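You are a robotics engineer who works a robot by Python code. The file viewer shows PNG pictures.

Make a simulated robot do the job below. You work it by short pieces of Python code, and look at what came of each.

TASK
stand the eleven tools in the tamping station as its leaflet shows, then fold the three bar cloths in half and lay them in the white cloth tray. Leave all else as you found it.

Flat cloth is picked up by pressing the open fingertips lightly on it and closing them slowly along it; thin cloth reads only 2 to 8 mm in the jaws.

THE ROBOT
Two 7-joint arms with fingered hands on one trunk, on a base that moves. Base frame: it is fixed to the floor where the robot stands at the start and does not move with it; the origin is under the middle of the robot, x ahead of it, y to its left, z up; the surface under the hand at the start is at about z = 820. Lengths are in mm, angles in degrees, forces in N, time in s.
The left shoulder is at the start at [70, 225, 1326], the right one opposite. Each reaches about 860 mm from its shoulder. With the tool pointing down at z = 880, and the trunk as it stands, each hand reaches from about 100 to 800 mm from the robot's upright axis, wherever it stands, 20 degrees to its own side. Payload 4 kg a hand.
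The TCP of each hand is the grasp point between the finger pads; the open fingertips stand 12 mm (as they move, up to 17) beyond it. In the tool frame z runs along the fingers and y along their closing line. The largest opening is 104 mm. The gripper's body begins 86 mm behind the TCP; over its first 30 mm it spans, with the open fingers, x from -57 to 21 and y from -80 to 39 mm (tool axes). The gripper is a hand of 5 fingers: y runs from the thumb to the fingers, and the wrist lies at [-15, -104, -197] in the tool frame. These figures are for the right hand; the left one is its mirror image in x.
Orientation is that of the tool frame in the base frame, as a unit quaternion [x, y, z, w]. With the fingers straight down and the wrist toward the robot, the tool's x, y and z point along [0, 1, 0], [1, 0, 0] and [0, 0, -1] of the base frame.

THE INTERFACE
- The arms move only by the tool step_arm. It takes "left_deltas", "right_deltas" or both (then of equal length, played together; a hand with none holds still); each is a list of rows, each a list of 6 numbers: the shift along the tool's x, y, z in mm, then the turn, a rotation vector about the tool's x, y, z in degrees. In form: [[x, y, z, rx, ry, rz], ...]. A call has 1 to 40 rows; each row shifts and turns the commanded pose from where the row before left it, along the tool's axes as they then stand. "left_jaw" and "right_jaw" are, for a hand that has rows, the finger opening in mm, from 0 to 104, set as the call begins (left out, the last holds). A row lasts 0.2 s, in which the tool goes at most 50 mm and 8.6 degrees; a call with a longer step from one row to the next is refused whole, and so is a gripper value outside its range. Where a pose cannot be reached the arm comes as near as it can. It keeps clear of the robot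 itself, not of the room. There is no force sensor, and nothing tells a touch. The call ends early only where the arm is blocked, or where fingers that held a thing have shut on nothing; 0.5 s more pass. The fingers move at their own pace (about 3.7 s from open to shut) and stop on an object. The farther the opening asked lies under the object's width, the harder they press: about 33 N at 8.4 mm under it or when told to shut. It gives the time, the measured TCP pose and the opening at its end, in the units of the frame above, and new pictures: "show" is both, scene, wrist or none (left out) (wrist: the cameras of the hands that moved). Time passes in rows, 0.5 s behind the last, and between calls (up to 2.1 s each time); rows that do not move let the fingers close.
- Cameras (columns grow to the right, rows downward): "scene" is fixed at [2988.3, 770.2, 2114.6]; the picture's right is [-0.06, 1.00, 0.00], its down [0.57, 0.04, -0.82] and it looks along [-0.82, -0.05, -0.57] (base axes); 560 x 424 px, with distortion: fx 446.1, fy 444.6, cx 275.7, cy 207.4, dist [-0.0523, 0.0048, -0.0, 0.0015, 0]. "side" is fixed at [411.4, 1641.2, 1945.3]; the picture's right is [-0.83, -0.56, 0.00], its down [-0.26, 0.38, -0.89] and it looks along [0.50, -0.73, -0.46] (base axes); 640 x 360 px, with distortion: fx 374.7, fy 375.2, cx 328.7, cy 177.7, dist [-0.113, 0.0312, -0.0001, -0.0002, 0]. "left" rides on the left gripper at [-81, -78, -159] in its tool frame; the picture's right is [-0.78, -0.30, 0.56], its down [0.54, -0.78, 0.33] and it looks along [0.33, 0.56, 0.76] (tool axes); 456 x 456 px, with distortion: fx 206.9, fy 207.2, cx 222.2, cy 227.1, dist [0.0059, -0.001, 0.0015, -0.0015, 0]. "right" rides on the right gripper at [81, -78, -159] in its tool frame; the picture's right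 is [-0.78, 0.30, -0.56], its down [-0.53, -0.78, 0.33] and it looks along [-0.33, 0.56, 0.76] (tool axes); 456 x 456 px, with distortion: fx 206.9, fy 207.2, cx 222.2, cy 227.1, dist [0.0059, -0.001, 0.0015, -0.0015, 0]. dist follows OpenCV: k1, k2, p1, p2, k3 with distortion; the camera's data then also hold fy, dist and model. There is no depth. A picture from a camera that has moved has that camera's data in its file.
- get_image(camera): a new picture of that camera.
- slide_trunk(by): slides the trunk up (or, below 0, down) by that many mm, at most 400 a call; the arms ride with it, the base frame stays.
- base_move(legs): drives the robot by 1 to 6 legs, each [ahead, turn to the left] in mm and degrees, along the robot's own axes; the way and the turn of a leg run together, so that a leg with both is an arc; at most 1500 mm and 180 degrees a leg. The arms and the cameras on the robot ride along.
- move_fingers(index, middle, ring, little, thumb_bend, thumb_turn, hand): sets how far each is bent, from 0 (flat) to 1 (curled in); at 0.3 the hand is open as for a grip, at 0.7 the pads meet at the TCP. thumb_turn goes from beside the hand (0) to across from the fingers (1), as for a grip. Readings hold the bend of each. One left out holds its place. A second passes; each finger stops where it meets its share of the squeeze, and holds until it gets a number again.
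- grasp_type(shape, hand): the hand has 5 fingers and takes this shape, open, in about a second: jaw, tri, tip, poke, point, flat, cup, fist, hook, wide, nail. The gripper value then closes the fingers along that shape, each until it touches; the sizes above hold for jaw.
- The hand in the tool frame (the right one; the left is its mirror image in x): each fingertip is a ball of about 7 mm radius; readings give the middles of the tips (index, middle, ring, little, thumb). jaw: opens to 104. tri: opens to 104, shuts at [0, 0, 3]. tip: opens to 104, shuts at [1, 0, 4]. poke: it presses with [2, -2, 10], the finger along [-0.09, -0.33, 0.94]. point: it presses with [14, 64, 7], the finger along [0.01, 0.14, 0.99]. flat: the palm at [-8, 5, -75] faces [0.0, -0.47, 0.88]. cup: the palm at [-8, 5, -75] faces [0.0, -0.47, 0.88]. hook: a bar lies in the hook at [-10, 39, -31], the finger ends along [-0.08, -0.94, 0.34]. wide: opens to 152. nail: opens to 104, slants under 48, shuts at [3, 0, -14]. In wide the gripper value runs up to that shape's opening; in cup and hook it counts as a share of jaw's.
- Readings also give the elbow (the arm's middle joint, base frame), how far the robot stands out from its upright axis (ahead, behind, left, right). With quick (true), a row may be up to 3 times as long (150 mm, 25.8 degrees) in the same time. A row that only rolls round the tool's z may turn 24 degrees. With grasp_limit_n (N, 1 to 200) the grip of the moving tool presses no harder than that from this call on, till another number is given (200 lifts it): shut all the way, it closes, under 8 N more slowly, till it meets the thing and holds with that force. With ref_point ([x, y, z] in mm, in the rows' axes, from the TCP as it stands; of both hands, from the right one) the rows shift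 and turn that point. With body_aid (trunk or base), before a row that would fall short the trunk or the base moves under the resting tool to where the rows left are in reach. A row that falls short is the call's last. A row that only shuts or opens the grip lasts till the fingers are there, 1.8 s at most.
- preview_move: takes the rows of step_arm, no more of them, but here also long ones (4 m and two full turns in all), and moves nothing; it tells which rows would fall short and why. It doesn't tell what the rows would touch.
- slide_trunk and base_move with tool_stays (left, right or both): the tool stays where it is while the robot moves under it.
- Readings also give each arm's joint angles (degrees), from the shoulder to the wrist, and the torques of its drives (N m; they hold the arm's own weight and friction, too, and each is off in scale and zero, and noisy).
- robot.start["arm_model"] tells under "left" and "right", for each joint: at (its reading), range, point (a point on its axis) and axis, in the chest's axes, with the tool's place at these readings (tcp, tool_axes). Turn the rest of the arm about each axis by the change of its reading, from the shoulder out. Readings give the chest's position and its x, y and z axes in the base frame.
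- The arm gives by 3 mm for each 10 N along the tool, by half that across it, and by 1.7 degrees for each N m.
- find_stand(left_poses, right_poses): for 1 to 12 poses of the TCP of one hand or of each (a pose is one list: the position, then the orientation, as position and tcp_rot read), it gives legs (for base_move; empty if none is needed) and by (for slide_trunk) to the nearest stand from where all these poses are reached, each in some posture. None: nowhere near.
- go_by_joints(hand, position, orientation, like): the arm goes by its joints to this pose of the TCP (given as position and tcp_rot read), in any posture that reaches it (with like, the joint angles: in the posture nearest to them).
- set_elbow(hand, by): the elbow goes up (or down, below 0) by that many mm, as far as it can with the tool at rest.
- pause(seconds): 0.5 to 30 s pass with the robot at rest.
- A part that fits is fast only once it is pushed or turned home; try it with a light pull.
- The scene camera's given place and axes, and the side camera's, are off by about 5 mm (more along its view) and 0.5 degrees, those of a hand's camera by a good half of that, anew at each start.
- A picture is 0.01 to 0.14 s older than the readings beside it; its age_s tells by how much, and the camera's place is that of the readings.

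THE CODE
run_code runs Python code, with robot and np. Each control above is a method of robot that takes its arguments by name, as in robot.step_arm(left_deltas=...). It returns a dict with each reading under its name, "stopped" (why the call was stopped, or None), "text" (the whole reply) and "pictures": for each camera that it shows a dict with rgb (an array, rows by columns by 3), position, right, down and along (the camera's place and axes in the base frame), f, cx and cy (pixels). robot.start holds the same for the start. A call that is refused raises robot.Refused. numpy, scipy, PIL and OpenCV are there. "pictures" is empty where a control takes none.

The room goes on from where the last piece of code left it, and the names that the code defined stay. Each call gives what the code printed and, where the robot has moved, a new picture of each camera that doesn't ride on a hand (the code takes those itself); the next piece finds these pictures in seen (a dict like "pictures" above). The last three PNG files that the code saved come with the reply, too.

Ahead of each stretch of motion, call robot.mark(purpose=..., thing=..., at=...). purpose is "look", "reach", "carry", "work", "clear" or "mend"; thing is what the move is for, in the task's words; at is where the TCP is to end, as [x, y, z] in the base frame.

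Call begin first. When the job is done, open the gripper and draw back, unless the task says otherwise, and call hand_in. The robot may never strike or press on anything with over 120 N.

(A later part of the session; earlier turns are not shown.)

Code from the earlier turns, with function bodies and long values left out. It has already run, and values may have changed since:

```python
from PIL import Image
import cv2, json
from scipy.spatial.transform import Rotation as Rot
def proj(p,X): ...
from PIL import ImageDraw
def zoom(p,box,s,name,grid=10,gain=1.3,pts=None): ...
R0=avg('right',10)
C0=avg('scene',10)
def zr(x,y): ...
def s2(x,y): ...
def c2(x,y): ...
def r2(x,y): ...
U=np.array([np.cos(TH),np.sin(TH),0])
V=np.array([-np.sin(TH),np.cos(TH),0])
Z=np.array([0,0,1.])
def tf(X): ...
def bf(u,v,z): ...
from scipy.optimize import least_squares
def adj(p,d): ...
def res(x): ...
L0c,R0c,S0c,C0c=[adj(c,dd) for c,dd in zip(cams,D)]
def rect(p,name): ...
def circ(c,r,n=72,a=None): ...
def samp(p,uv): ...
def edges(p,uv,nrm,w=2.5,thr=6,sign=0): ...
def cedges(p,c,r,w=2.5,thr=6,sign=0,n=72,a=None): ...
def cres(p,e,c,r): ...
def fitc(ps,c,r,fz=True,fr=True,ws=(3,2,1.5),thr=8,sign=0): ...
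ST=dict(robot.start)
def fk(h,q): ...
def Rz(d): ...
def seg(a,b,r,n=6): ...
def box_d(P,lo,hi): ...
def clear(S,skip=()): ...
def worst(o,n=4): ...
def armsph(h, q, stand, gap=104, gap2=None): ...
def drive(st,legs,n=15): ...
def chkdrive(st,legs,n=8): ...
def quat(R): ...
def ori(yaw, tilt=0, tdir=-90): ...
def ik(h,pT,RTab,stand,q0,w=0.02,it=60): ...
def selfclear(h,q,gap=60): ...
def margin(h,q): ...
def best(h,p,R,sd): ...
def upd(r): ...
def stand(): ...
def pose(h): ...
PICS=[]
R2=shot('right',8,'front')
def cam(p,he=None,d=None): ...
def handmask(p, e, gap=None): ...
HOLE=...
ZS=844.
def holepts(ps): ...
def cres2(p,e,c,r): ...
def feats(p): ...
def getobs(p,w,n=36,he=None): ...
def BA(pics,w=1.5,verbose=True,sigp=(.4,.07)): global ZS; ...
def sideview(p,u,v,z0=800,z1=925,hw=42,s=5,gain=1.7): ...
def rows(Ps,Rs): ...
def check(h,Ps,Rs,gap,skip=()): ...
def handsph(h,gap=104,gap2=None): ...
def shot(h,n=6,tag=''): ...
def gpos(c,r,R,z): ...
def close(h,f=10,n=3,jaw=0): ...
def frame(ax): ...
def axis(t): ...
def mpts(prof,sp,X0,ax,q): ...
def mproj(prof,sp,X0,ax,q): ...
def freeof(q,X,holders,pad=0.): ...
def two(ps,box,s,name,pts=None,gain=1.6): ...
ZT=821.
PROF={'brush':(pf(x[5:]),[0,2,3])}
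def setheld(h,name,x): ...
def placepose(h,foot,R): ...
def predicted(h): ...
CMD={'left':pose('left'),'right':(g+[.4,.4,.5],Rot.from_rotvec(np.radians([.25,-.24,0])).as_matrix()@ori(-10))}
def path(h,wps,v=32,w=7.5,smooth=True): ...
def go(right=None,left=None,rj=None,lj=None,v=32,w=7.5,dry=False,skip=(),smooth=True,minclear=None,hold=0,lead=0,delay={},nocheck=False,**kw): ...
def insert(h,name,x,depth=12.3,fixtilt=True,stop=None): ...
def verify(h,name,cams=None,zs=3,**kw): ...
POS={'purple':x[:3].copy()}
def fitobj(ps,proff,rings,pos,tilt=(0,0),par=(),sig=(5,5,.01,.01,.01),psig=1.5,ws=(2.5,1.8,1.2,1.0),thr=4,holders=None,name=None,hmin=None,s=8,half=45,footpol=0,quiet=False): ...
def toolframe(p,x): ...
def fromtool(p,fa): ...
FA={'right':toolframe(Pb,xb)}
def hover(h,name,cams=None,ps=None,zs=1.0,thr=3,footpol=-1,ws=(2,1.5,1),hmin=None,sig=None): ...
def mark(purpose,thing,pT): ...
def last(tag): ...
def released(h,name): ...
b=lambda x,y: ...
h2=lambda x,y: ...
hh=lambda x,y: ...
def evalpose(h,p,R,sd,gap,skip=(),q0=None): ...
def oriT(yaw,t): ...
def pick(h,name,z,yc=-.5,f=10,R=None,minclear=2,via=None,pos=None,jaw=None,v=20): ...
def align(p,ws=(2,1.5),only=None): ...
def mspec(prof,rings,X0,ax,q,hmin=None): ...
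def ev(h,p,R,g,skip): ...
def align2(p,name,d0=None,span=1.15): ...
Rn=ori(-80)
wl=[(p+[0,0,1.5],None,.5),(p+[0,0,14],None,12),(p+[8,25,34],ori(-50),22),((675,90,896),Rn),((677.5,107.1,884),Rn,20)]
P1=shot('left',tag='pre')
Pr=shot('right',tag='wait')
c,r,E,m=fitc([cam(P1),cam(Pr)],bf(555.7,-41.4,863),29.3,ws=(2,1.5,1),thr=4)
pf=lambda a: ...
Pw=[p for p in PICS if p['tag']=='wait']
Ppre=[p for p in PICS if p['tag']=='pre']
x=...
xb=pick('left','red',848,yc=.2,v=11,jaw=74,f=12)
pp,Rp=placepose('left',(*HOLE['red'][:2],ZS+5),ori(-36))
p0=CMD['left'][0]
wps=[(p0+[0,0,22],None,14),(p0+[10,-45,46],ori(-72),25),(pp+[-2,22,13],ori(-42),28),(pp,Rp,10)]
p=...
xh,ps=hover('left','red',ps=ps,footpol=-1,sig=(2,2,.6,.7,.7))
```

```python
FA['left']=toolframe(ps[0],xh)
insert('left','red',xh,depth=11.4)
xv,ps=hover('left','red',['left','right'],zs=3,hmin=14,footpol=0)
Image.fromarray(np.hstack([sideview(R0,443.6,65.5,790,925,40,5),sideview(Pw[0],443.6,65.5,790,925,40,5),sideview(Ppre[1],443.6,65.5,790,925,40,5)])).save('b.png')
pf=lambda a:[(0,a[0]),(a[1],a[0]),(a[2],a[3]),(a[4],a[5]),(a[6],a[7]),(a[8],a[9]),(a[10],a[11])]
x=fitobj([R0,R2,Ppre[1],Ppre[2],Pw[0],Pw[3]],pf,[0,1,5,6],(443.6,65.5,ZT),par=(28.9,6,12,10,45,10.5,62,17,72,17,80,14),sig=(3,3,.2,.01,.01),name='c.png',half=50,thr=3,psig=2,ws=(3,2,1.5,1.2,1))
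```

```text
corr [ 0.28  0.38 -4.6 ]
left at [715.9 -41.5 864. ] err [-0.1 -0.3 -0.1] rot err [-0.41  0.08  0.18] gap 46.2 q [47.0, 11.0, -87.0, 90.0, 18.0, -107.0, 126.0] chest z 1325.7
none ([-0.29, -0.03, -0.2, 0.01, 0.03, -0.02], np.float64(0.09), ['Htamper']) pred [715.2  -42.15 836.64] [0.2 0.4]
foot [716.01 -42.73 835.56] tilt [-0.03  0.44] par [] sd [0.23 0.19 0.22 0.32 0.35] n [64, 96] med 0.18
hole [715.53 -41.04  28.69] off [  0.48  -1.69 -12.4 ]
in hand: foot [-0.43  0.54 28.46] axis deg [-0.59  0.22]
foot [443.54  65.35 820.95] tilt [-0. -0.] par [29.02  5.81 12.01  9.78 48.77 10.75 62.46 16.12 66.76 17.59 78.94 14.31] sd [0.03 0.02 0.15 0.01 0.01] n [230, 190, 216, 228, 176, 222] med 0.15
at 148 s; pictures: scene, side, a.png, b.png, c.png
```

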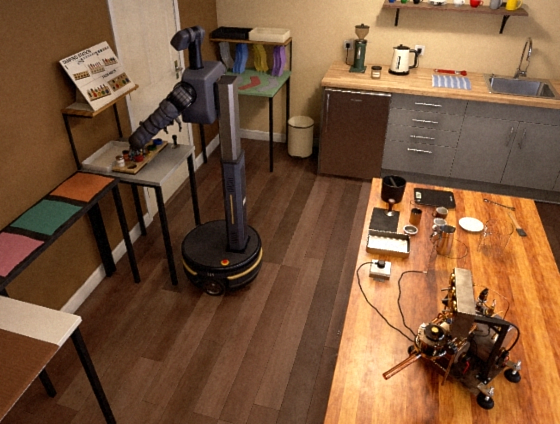

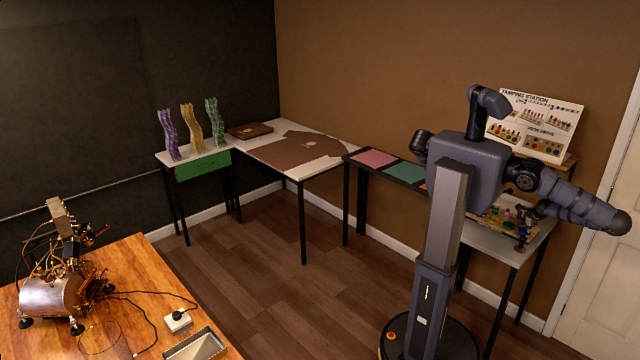

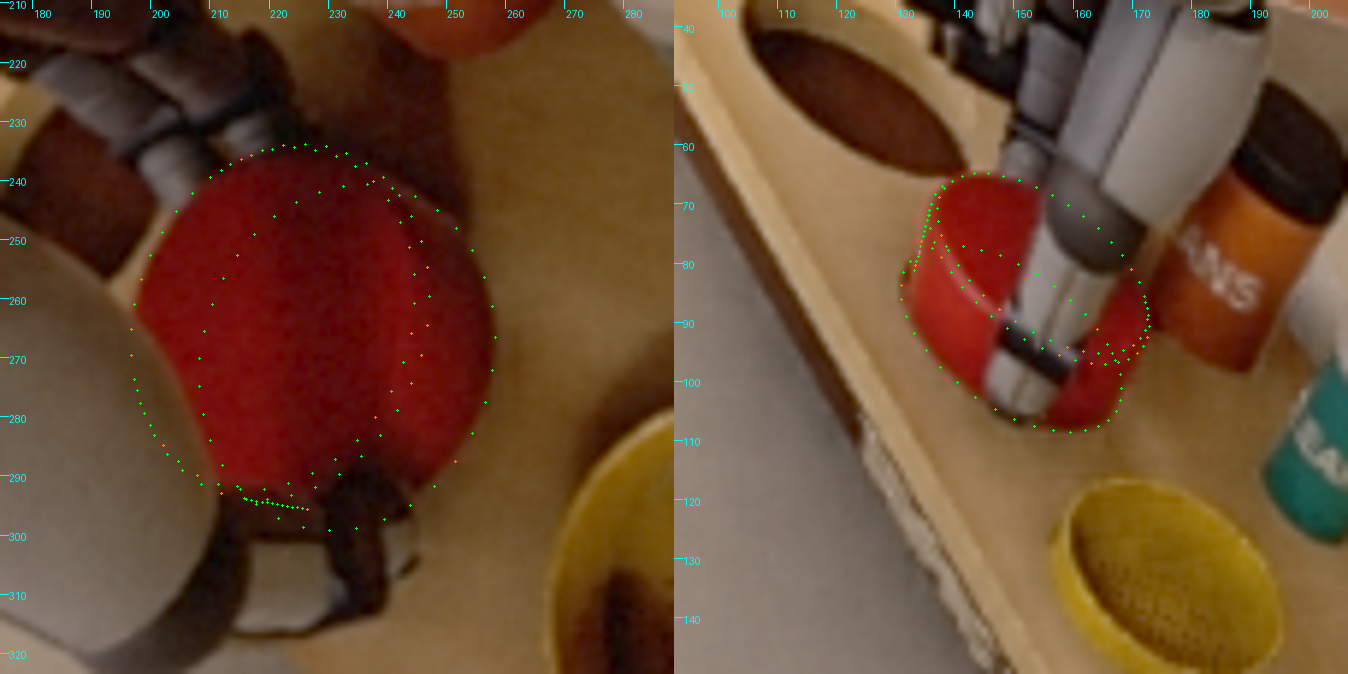

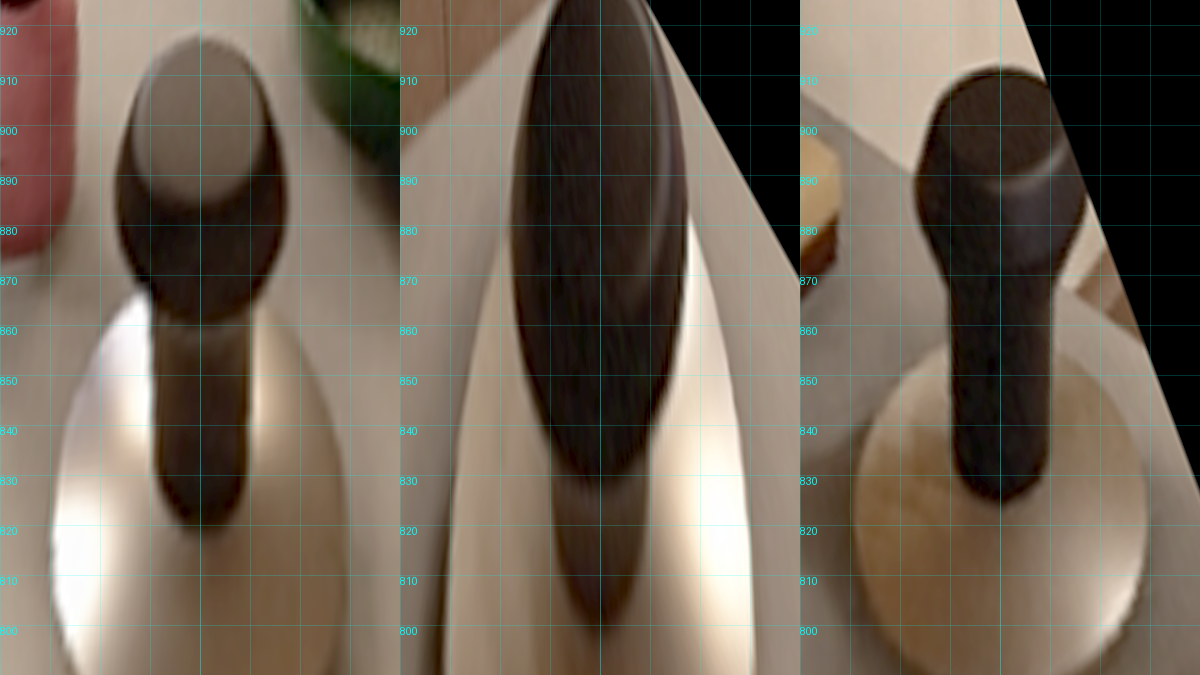

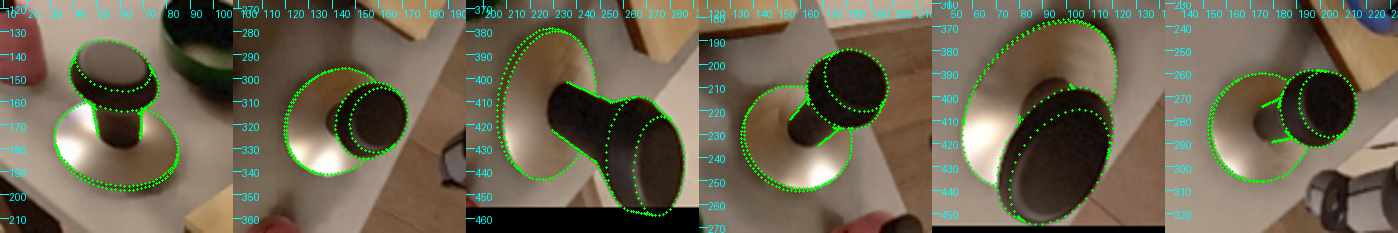

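```python
PROF['tamper']=(pf(x[5:]),[0,1,5,6]); POS['tamper']=x[:3].copy()
released('left','red')
p,R=CMD['left']
wl=[(p+[0,0,1],None,.5),(p+[0,0,16],None,14),(p+[10,25,42],ori(-52),24),((900,90,935),ori(-112))]
h='right';name='tamper';R=CMD[h][1]; g=np.array([*POS[name][:2],887.5])+R[:,1]*.3; g[:2]-=.7*(pose(h)[0]-CMD[h][0])[:2]
mark('reach','tamper',g)
go(left=wl,right=[(g,R,15)],lj=66,rj=56,delay={'right':12},skip=('red','tamper'),minclear=2)
Pa=shot(h,tag='open'); print(align(Pa)); close(h,14,1); Pb=shot(h,tag='closed'); Pb['d']=Pa['d'].copy()
xa=fitobj([Pa],*PROF[name],POS[name],sig=(2,2,.3,.01,.01),thr=3)
xb=fitobj([Pb],*PROF[name],xa[:3]+[0,0,.1],sig=(3,3,.3,1.5,1.5),ws=(3,2,1.5,1),name='a.png',thr=3,half=55)
FA[h]=toolframe(Pb,xb); setheld(h,name,xb)
pp,Rp=placepose('right',(*HOLE['tamper'][:2],ZS+5),ori(-38))
p0=CMD['right'][0]
wps=[(p0+[2,0,25],None,14),(p0+[60,0,48],None,26),((760,25,940),Rp),(pp+[-3,12,18],Rp,24),(pp,Rp,10)]
go(right=wps,dry=True)
```

```text
right rows 5 margin 6 ikerr 0.0 q [8.0, 72.0, -59.0, 131.0, 9.0, -42.0, 54.0] [('station', 37, 5), ('blue', 41, 5), ('table', 55, 5), ('leg1', 81, 5), ('green', 82, 5)]
left rows 17 margin 6 ikerr 0.1 q [65.0, 77.0, -112.0, 135.0, 12.0, -42.0, 66.0] [('station', 5, 0), ('orange', 11, 0), ('yellow', 15, 0), ('white', 20, 0), ('table', 32, 0)]
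right at [444.1  65.4 886. ] err [ 0.7 -0.3 -1.5] rot err [-0.11 -0.04  0.26] gap 55.8 q [8.0, 71.0, -59.0, 130.0, 9.0, -42.0, 53.0] chest z 1326.3
left at [900.5  90.3 934.7] err [ 0.5  0.3 -0.3] rot err [-0.47 -0.08 -0.1 ] gap 66.0 q [64.0, 77.0, -111.0, 135.0, 11.0, -42.0, 66.0] chest z 1326.3
([-0.02, 0.04, -0.06, -0.0, -0.0, -0.01], np.float64(0.09), ['Htamper', 'Ctamperb'])
gap 23.8 [[9.0, 18.2, 4.0], [-10.1, 17.7, 3.5], [-24.9, -7.7, -61.7], [-35.8, -8.1, -68.8], [0.9, -21.5, 3.4]] t 154.7 [444.1  65.2 885.6]
foot [443.28  65.28 820.78] tilt [-0.  0.] par [] sd [0.06 0.11 0.19 0.01 0.01] n [213] med 0.1
foot [443.45  64.77 821.  ] tilt [ 0.01 -0.07] par [] sd [0.09 0.13 0.25 0.12 0.14] n [175] med 0.19
in hand: foot [-0.72 -0.26 64.6 ] axis deg [-0.07  0.29]
right rows 22 margin 6 ikerr 0.1 q [40.0, 9.0, -69.0, 93.0, 26.0, -65.0, 25.0] [('held-station', 5, 22), ('held-red', 15, 14), ('held-white', 21, 22), ('white', 26, 22), ('held-yellow', 31, 11)]
at 155 s; pictures: scene, side, a.png
```

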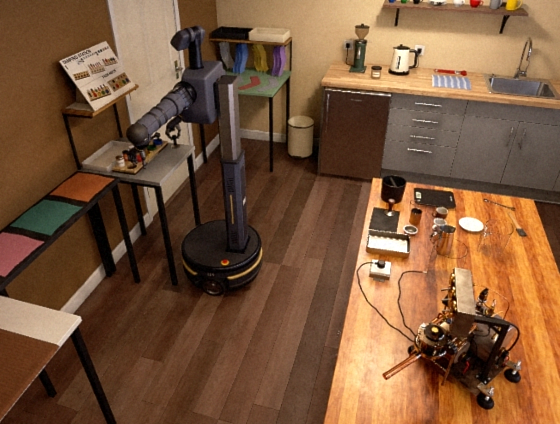

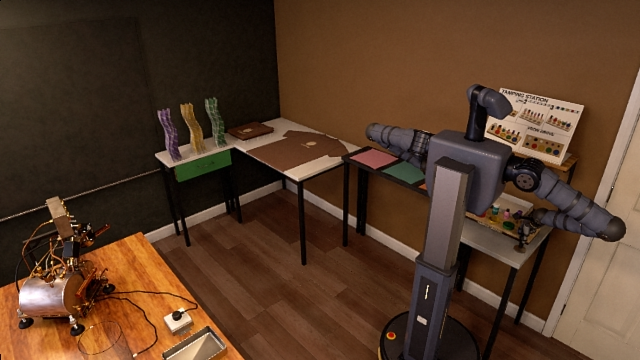

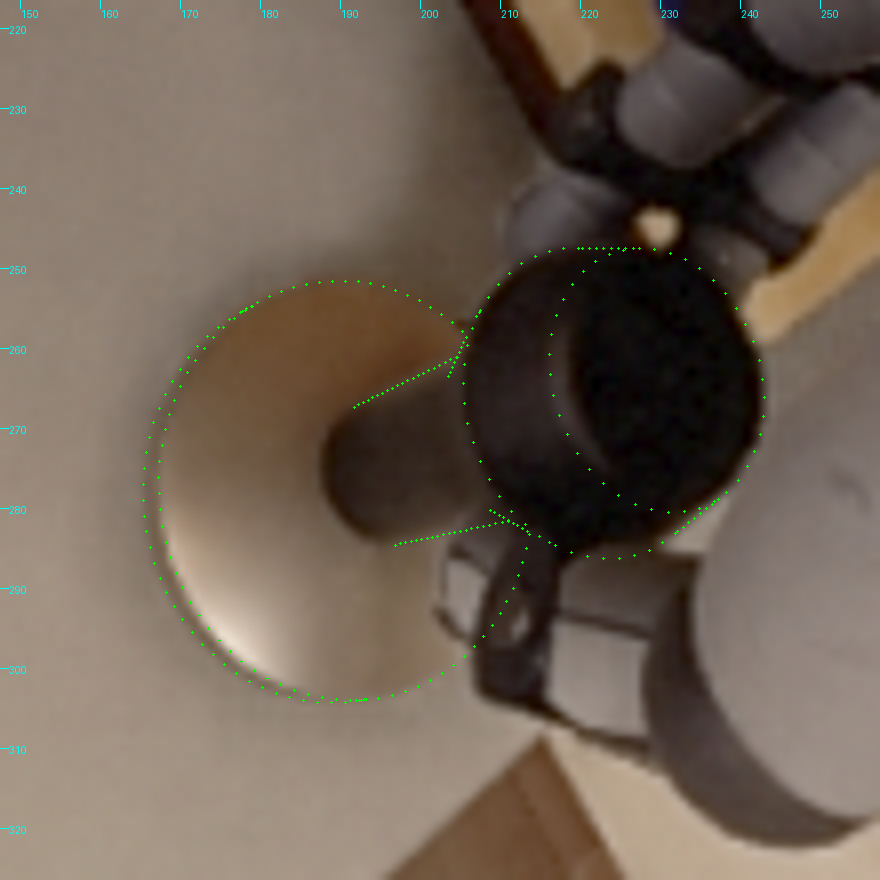

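```python
pp,Rp=placepose('right',(*HOLE['tamper'][:2],ZS+6),ori(-38))
wps=[(p0+[2,0,25],None,14),(p0+[60,0,48],None,26),((775,42,940),Rp),(pp+[-2,12,17],Rp,24),(pp,Rp,10)]
mark('carry','tamper',pp)
go(right=wps,minclear=3)
ps=[shot('right',tag='hover'),shot('left',tag='hover')]
for p in ps: p['filled'].add('tamper'); align2(p,'tamper')
xh,ps=hover('right','tamper',ps=ps,footpol=-1,sig=(2,2,1.5,1.5,1.5))
```

```text
right rows 22 margin 6 ikerr 0.1 q [40.0, 9.0, -68.0, 93.0, 25.0, -65.0, 25.0] [('held-station', 6, 22), ('held-white', 21, 22), ('held-red', 22, 18), ('white', 27, 22), ('held-leg1', 39, 0)]
right at [796.4 -40.3 917.2] err [ 0.5 -0.1 -1.3] rot err [-0.12  0.1  -0.14] gap 24.4 q [41.0, 9.0, -69.0, 93.0, 26.0, -65.0, 26.0] chest z 1326.3
[-0.04 -0.32  0.01 -0.01  0.    0.  ] {'own': 36} 0.11
[-0.3  -0.39  0.15 -0.02  0.02  0.01] {'own': 36} 0.05
pred [795.93 -41.41 852.67] [0.1 0.1]
foot [794.54 -40.57 852.96] tilt [ 1.05 -0.87] par [] sd [0.08 0.13 0.18 0.1  0.13] n [162, 177] med 0.18
hole [795.46 -40.86  29.64] off [-0.92  0.29  5.01]
in hand: foot [-1.15 -1.59 64.24] axis deg [-0.26  1.64]
at 159 s; pictures: scene, side, a.png
```

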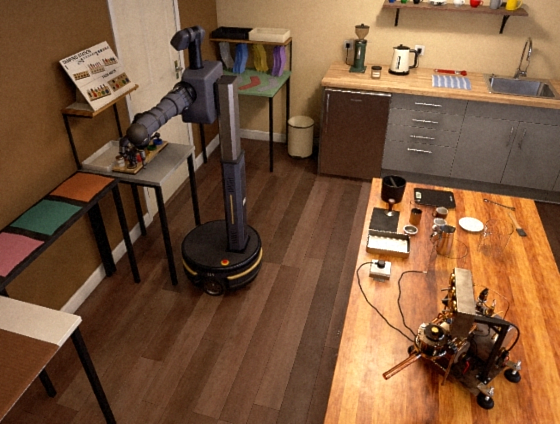

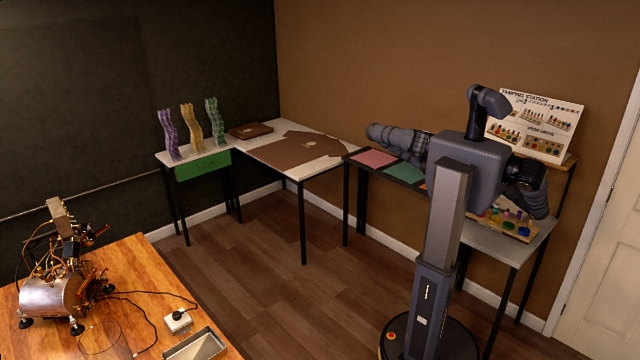

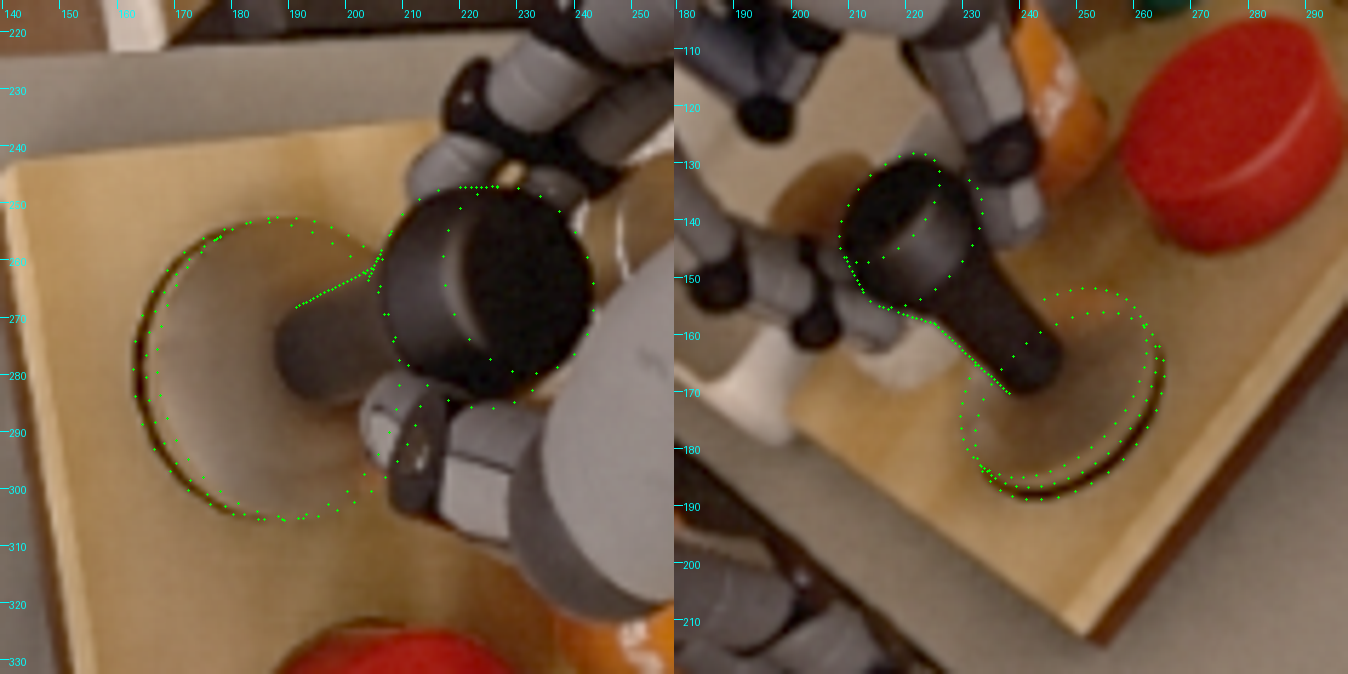

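```python
x1=fitobj(ps,PROF['tamper'][0],[0,5],xh[:3],xh[3:5],sig=(2,2,.6,1,1),ws=(1.5,1.2,1),holders=ps,footpol=-1,thr=3)
x2=fitobj(ps,PROF['tamper'][0][:2],[0],xh[:3],xh[3:5],sig=(2,2,.4,.3,.3),ws=(1.5,1.2,1),holders=ps,footpol=-1,thr=3)
xm=np.mean([xh,x1,x2],0); print(xm)
assert np.ptp([xh[:2],x1[:2],x2[:2]],axis=0).max()<.7
FA['right']=toolframe(ps[0],xm); setheld('right','tamper',xm)
insert('right','tamper',xm,depth=11.5)
xv,ps=hover('right','tamper',['right','left'],zs=3,hmin=14,footpol=0)
```

```text
foot [794.59 -40.58 852.73] tilt [ 0.94 -0.88] par [] sd [0.1  0.16 0.25 0.12 0.17] n [110, 126] med 0.18
foot [794.71 -40.54 852.73] tilt [ 1.14 -0.77] par [] sd [0.11 0.16 0.29 0.29 0.29] n [46, 42] med 0.11
[ 7.94614116e+02 -4.05603725e+01  8.52809022e+02  1.04286745e+00
 -8.40243556e-01]
in hand: foot [-1.1  -1.54 64.39] axis deg [-0.24  1.62]
corr [ 0.85 -0.3  -4.86]
right at [795.7 -39.3 900.8] err [ 0.1  0.2 -1.4] rot err [ 0.02 -0.11 -0.14] gap 24.1 q [39.0, 10.0, -70.0, 92.0, 24.0, -61.0, 26.0] chest z 1326.3
none none pred [795.26 -40.06 836.38] [-0.2 -0.1]
foot [794.89 -42.41 836.35] tilt [0.38 1.49] par [] sd [0.15 0.43 0.24 0.15 0.35] n [86, 111] med 0.17
hole [795.46 -40.86  29.64] off [ -0.57  -1.56 -11.6 ]
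in hand: foot [-2.95 -0.61 64.46] axis deg [1.4  1.08]
at 161 s; pictures: scene, side, a.png
```

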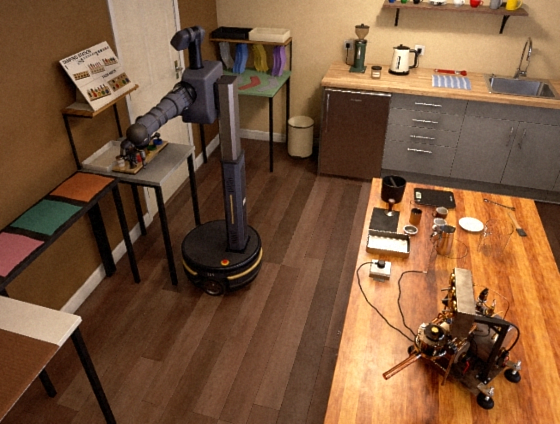

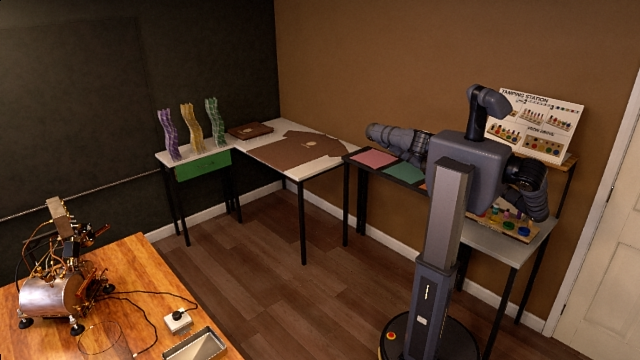

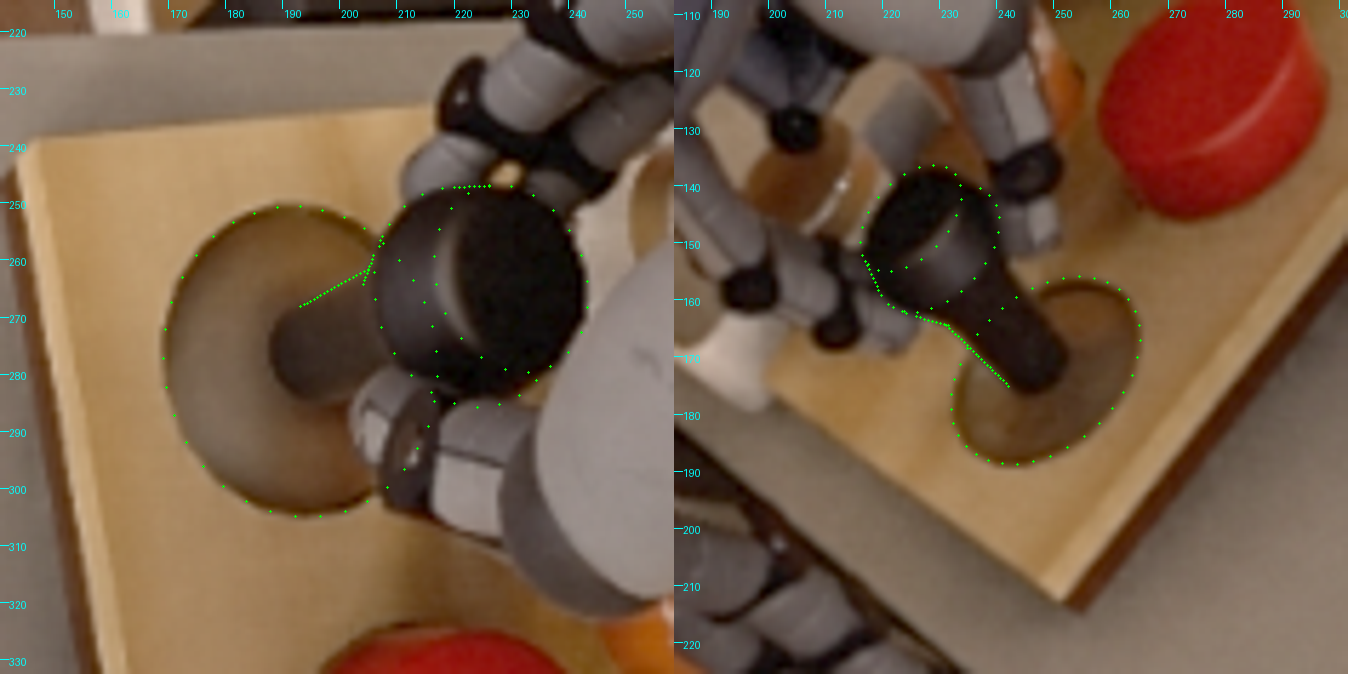

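```python
released('right','tamper')
def cori(h,hd=-90,t=0,dl=4,lean=4):
    s=1 if h=='right' else -1
    R=ori(hd+s*dl); f=np.array([np.cos(np.radians(hd)),np.sin(np.radians(hd)),0]); l=np.cross(Z,f)
    R=Rot.from_rotvec(np.cross(-Z,l*s)*np.radians(lean)).as_matrix()@R
    return Rot.from_rotvec(np.cross(-Z,f)*np.radians(t)).as_matrix()@R
def rel(f,l,z):
    u,v,hd,_=stand(); a=np.radians(hd); return np.array([u+f*np.cos(a)-l*np.sin(a),v+f*np.sin(a)+l*np.cos(a),z])
hd=stand()[2]; p,R=CMD['right']
wr=[(p+[0,0,18],None,14),(p+[-8,0,50],None,25),(rel(470,-105,975),cori('right',hd,10))]
wl=[(rel(470,105,975),cori('left',hd,10))]
mark('clear','tamper',wr[-1][0])
go(right=wr,left=wl,rj=48,lj=48,lead=2,delay={'left':6},minclear=2,skip=('tamper',))
Pr=shot('right',tag='done');Pl=shot('left',tag='done')
for p in(Pr,Pl): p['d']=np.zeros(6)
for k in HOLE:
    ps=[p for p in(Pr,Pl) if 15<proj(cam(p),bf(*HOLE[k][:2],860)[None]).min() and proj(cam(p),bf(*HOLE[k][:2],860)[None]).max()<440]
    if ps: print(k,len(ps),end=' '); fitobj(ps,*PROF[k],(*HOLE[k][:2],837),sig=(.5,.5,3,2,2),ws=(2,1.5,1),hmin=13,holders=[Pr,Pl],thr=3)
zoom(Pr,(0,0,456,456),2.4,'a.png',grid=20,gain=1.6);zoom(Pl,(0,0,456,456),2.4,'b.png',grid=20,gain=1.6)
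```

```text
right rows 13 margin 19 ikerr 0.1 q [23.0, 36.0, -53.0, 125.0, 3.0, -78.0, 59.0] [('white', 20, 0), ('red', 33, 0), ('station', 42, 0), ('orange', 48, 7), ('teal', 54, 9)]
left rows 8 margin 9 ikerr 0.0 q [63.0, 45.0, -98.0, 125.0, 10.0, -74.0, 93.0] [('white', 68, 7), ('orange', 78, 8), ('station', 89, 2), ('red', 98, 8), ('table', 103, 0)]
right at [579.9 -62.9 974. ] err [ 0.8 -0.4 -1. ] rot err [-0.01  0.03  0.12] gap 47.9 q [24.0, 36.0, -53.0, 125.0, 3.0, -78.0, 60.0] chest z 1326.1
left at [788.3 -42.4 974.7] err [ 0.1  0.6 -0.3] rot err [-0.12  0.23  0.27] gap 47.5 q [64.0, 44.0, -99.0, 126.0, 10.0, -74.0, 94.0] chest z 1326.1
tamper 1 foot [796.78 -40.26 836.09] tilt [-0.52  0.2 ] par [] sd [0.3  0.37 0.86 0.28 0.37] n [118] med 0.14
red 2 foot [715.94 -41.17 837.13] tilt [-1.42 -0.53] par [] sd [0.19 0.2  0.22 0.35 0.28] n [162, 147] med 0.22
yellow 2 foot [635.11 -40.66 837.21] tilt [-1.38  0.83] par [] sd [0.19 0.2  0.31 0.55 0.37] n [89, 85] med 0.14
green 1 foot [555.43 -41.29 831.94] tilt [-1.03 -0.84] par [] sd [0.32 0.34 0.59 0.55 0.49] n [96] med 0.12
blue 1 foot [475.78 -42.01 836.33] tilt [-0.93 -0.19] par [] sd [0.39 0.3  0.53 0.35 0.46] n [89] med 0.11
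white 2 foot [ 796.14 -113.32  837.2 ] tilt [-0.08 -0.12] par [] sd [0.23 0.25 0.26 0.21 0.24] n [150, 130] med 0.16
orange 2 foot [ 729.08 -112.52  837.27] tilt [ 0.13 -0.54] par [] sd [0.18 0.3  0.27 0.2  0.28] n [137, 123] med 0.18
teal 2 foot [ 664.78 -113.11  837.29] tilt [-0.2   0.78] par [] sd [0.16 0.33 0.31 0.17 0.33] n [125, 122] med 0.17
pink 2 foot [ 600.92 -113.25  836.33] tilt [-0.14 -0.74] par [] sd [0.22 0.37 0.44 0.31 0.56] n [75, 71] med 0.12
purple 1 foot [ 538.11 -112.79  837.04] tilt [0.36 0.44] par [] sd [0.29 0.43 0.9  0.35 0.54] n [95] med 0.12
brush 1 Traceback (most recent call last):
  File "code72", line 19, in <module>
    if ps: print(k,len(ps),end=' '); fitobj(ps,*PROF[k],(*HOLE[k][:2],837),sig=(.5,.5,3,2,2),ws=(2,1.5,1),hmin=13,holders=[Pr,Pl],thr=3)
                                     ~~~~~~^^^^^^^^^^^^^^^^^^^^^^^^^^^^^^^^^^^^^^^^^^^^^^^^^^^^^^^^^^^^^^^^^^^^^^^^^^^^^^^^^^^^^^^^^^^^^
  File "code29", line 20, in fitobj
    so=least_squares(f,x,x_scale=sg); x=so.x
  File "code29", line 18, in f
    r=np.concatenate(out); c=max(.25,w/5); r=np.sign(r)*np.sqrt(c*c*np.log1p((r/c)**2))/.4
ValueError: need at least one array to concatenate
at 166 s; pictures: scene, side
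```

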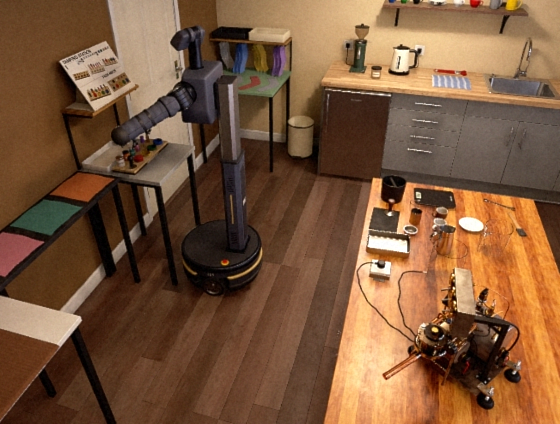

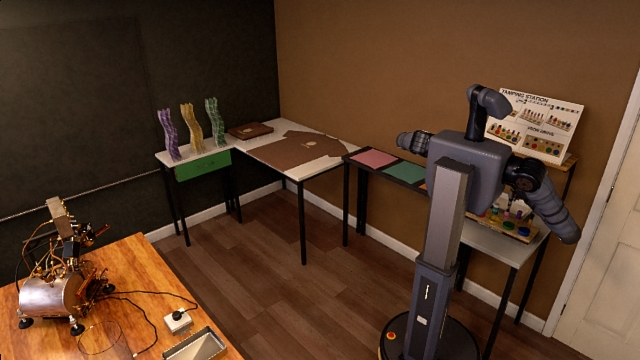

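```python
two([Pr,Pl],(0,0,456,456),1.55,'a.png')
def orthoT(p,z,u0,u1,v0,v1,s=2,name=None,grid=50,gain=1.4,pts=None):
    # picture as seen from the front: left = +u, up = -v (wall)
    us=u1-np.arange(int((u1-u0)*s))/s; vs=v0+np.arange(int((v1-v0)*s))/s
    X=us[None,:,None]*U+vs[:,None,None]*V+z*Z; uv=proj(p,X).astype(np.float32)
    im=cv2.remap(p['rgb'],uv[...,0],uv[...,1],cv2.INTER_CUBIC); raw=im.copy(); im=(255*(im/255.)**(1/gain)).astype(np.uint8)
    I=Image.fromarray(im); d=ImageDraw.Draw(I,'RGBA')
    if grid:
        for u in range(int(np.ceil(u0/grid)*grid),int(u1)+1,grid): d.line([((u1-u)*s,0),((u1-u)*s,I.height)],fill=(255,255,255,50)); d.text(((u1-u)*s+2,2),str(u),fill=(0,255,255,255))
        for v in range(int(np.ceil(v0/grid)*grid),int(v1)+1,grid): d.line([(0,(v-v0)*s),(I.width,(v-v0)*s)],fill=(255,255,255,50)); d.text((2,(v-v0)*s),str(v),fill=(0,255,255,255))
    if pts is not None:
        for u,v in pts: d.ellipse([(u1-u)*s-2,(v-v0)*s-2,(u1-u)*s+2,(v-v0)*s+2],fill=(0,255,0,255))
    if name: I.save(name)
    return np.array(I),raw
Image.fromarray(np.vstack([orthoT(cam(Ppre[0]),823,860,1820,-400,-50,1.3)[0],orthoT(S0c,823,860,1820,-400,-50,1.3)[0]])).save('b.png')
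Image.fromarray(np.hstack([orthoT(cam(Pr),862,500,900,-400,-60,1.7)[0],orthoT(cam(Pl),862,500,900,-400,-60,1.7)[0]])).save('c.png')
```

```text
at 166 s; pictures: a.png, b.png, c.png
```

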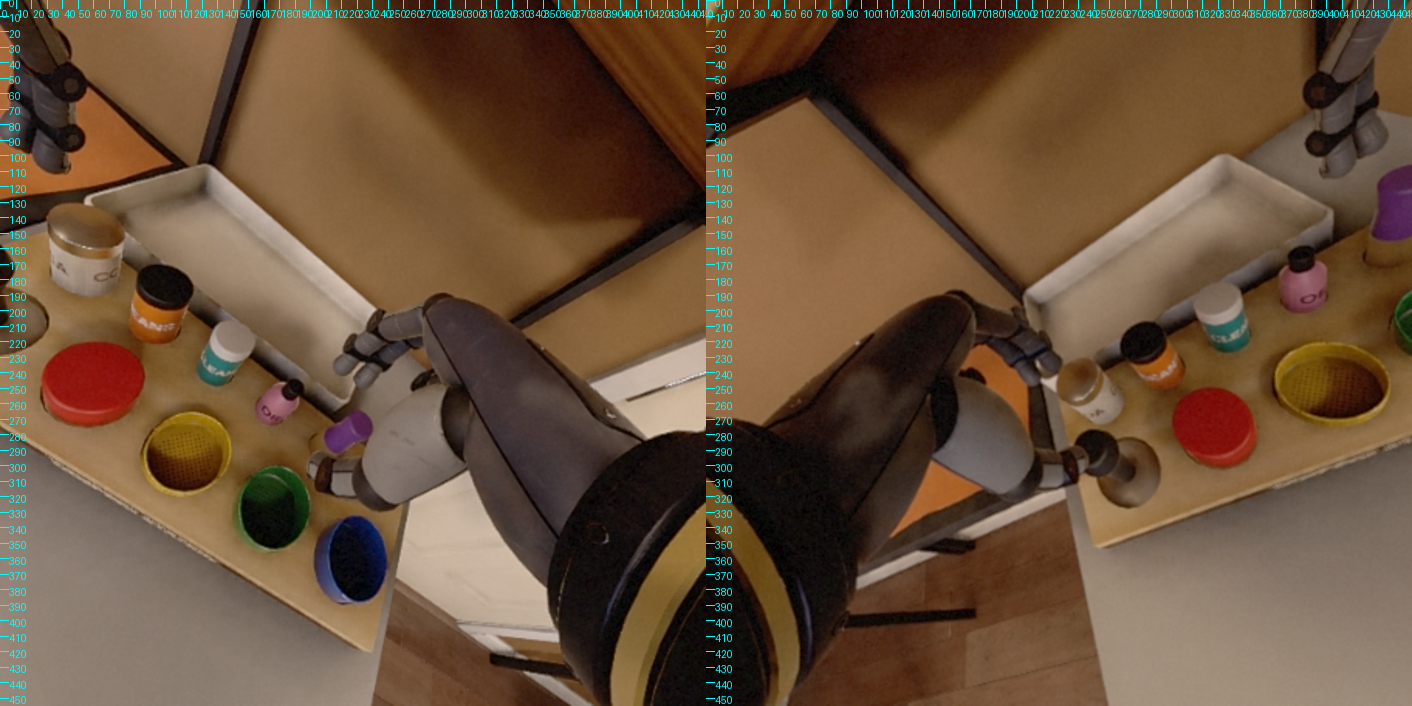

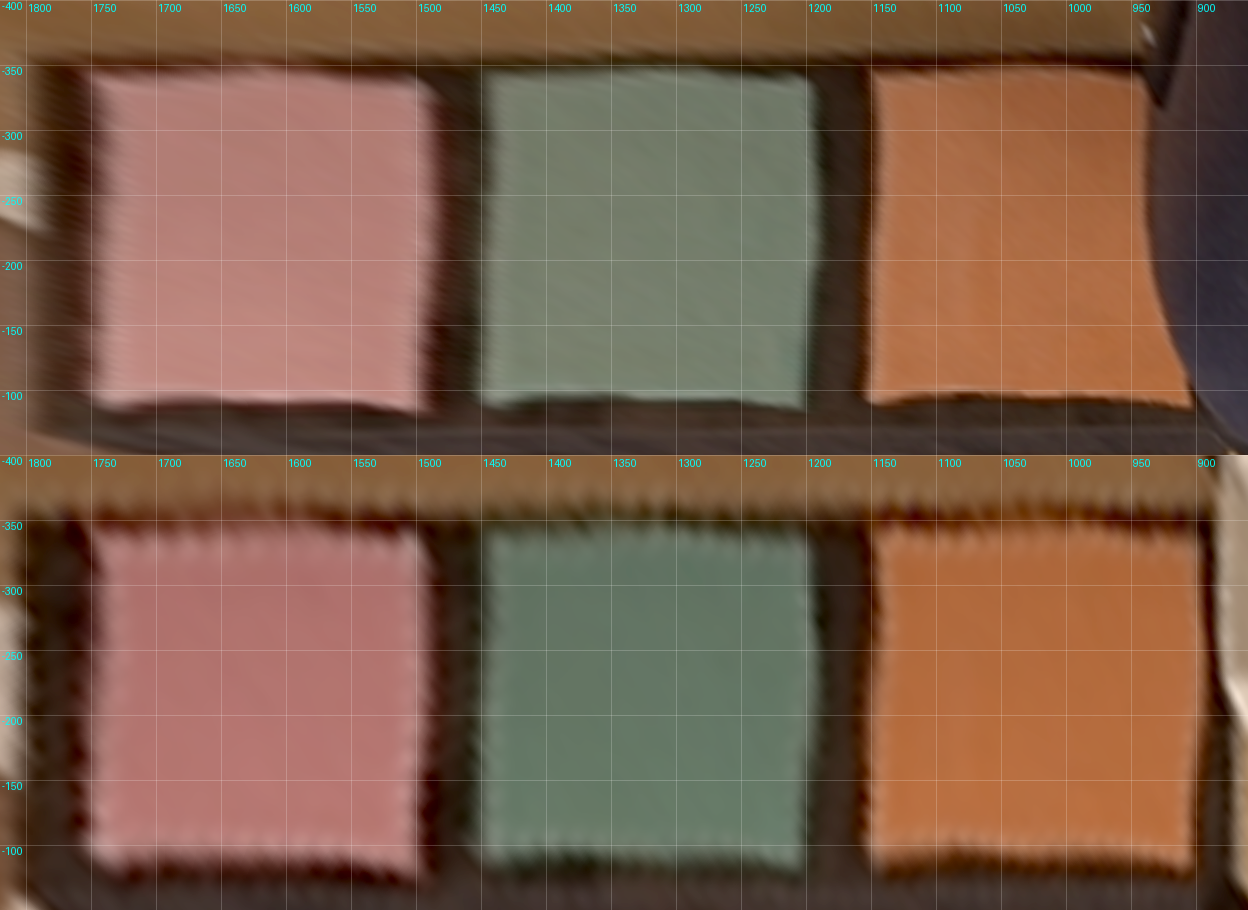

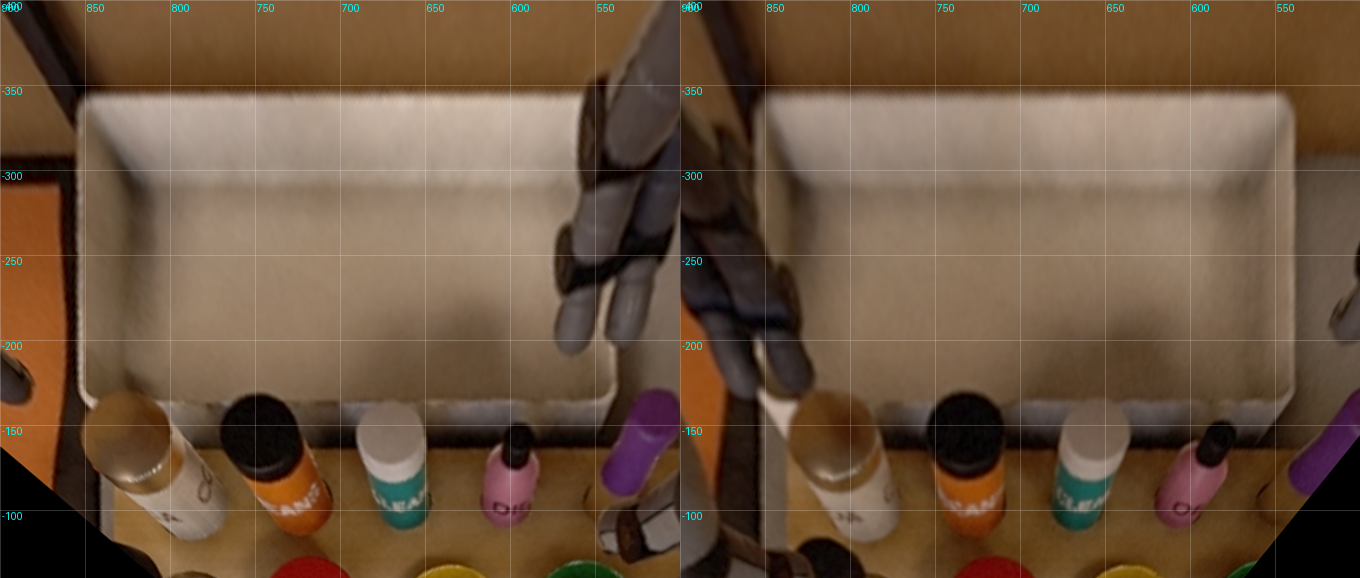

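```python
zoom(C0,(200,15,300,105),9,'a.png',grid=0)
zoom(Ppre[2],(320,50,456,240),6,'b.png',grid=0)
def chk(legs,n=8): chkdrive(stand(),legs,n)
print(np.round(stand(),1))
chk([[-75,72],[340,0],[175,-78]])
chk([[-75,80],[355,-6],[150,-80]])
```

```text
[ 639.7  415.6  -84.7 1326.1]
[[593.0, 468.0, -13.0], [925.0, 394.0, -13.0], [1026.0, 267.0, -91.0]] [('Bleg2', -85), ('Rshelf', 44), ('Rbrk2', 46), ('Rtamper', 57), ('Bleg1', 60), ('Rorange', 68), ('Rwhite', 72), ('Rteal', 72)]
[[591.0, 464.0, -5.0], [942.0, 417.0, -11.0], [1030.0, 310.0, -91.0]] [('Bleg2', -54), ('Rtamper', 57), ('Bleg1', 59), ('Rorange', 68), ('Rbrk2', 71), ('Rwhite', 71), ('Rshelf', 73), ('Rteal', 76)]
at 166 s; pictures: a.png, b.png
```

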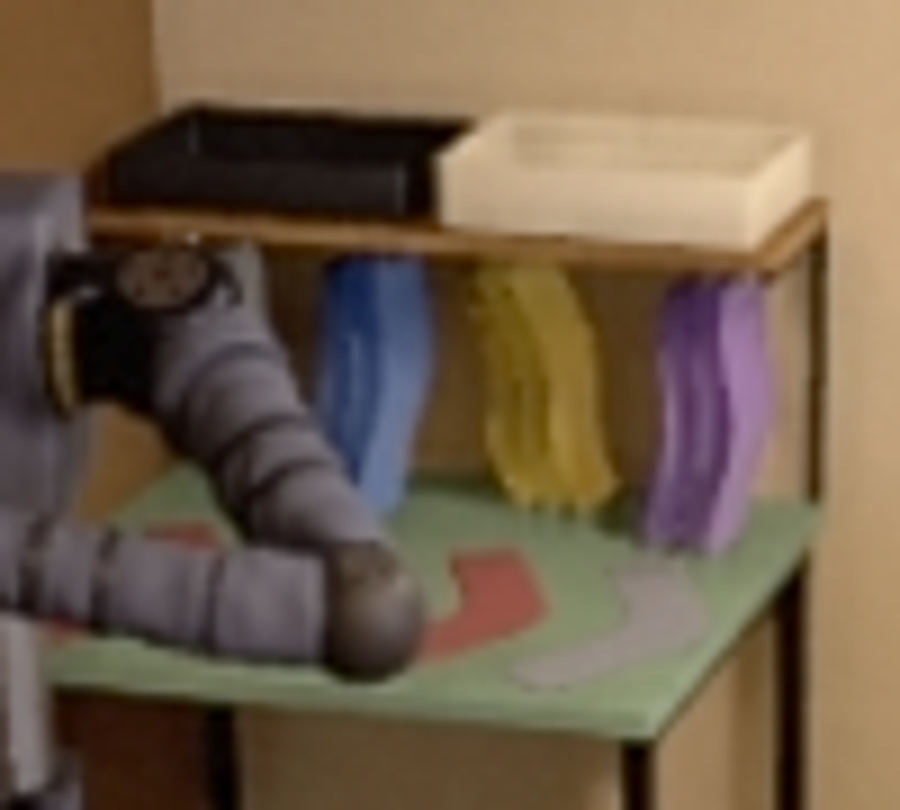

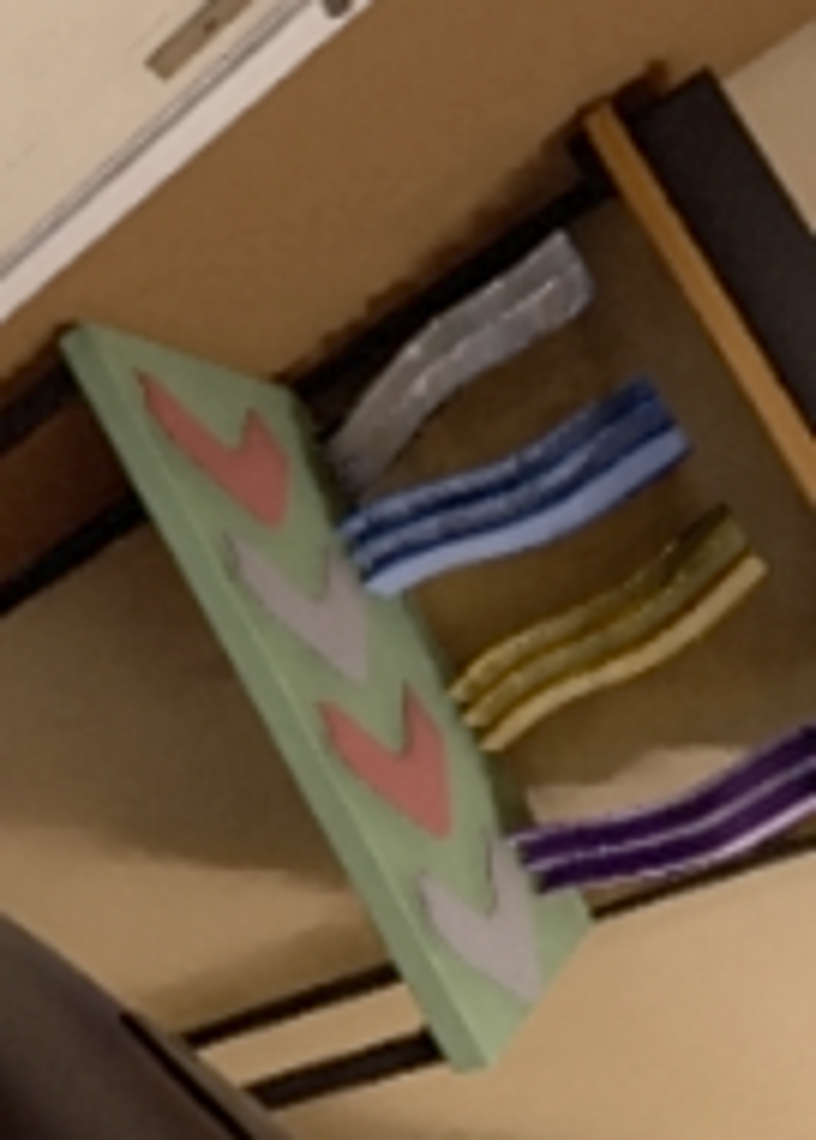

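```python
def solve(target,a1,a3,t1g,dg=400):
    st=stand()
    def lg(x): return [[a1,x[0]],[x[1],0],[a3,target[2]-st[2]-x[0]]]
    s=least_squares(lambda x:np.array(drive(st,lg(x),30)[-1][:2])-target[:2],[t1g,dg]); return [[round(float(a),1),round(float(t),1)] for a,t in lg(s.x)]
def base(legs):
    r=upd(robot.base_move(legs=legs))
    for h in CMD: CMD[h]=pose(h)
    print('stand',np.round(stand(),1),{k:r[k] for k in r if k not in robot.start}); return r
legs=solve((1035,425,-91),-85,100,85); print(legs); chk(legs)
mark('reach','orange bar cloth',(922,-42,975))
base(legs)
Pr=shot('right',tag='cloth');Pl=shot('left',tag='cloth')
two([Pr,Pl],(0,0,456,456),1.55,'a.png')
Image.fromarray(np.hstack([orthoT(cam(Pr),823,870,1200,-390,-50,2)[0],orthoT(cam(Pl),823,870,1200,-390,-50,2)[0]])).save('b.png')
```

```text
[[-85.0, 87.8], [389.9, 0.0], [100.0, -94.1]]
[[581.0, 466.0, 3.0], [971.0, 487.0, 3.0], [1035.0, 425.0, -91.0]] [('Bleg2', 39), ('Rtamper', 58), ('Bleg1', 61), ('Rorange', 68), ('Rwhite', 71), ('Rteal', 82), ('Rred', 84), ('Rstation', 105)]
stand [1032.3  436.3  -91.3 1326.1] {}
at 177 s; pictures: scene, side, a.png, b.png
```

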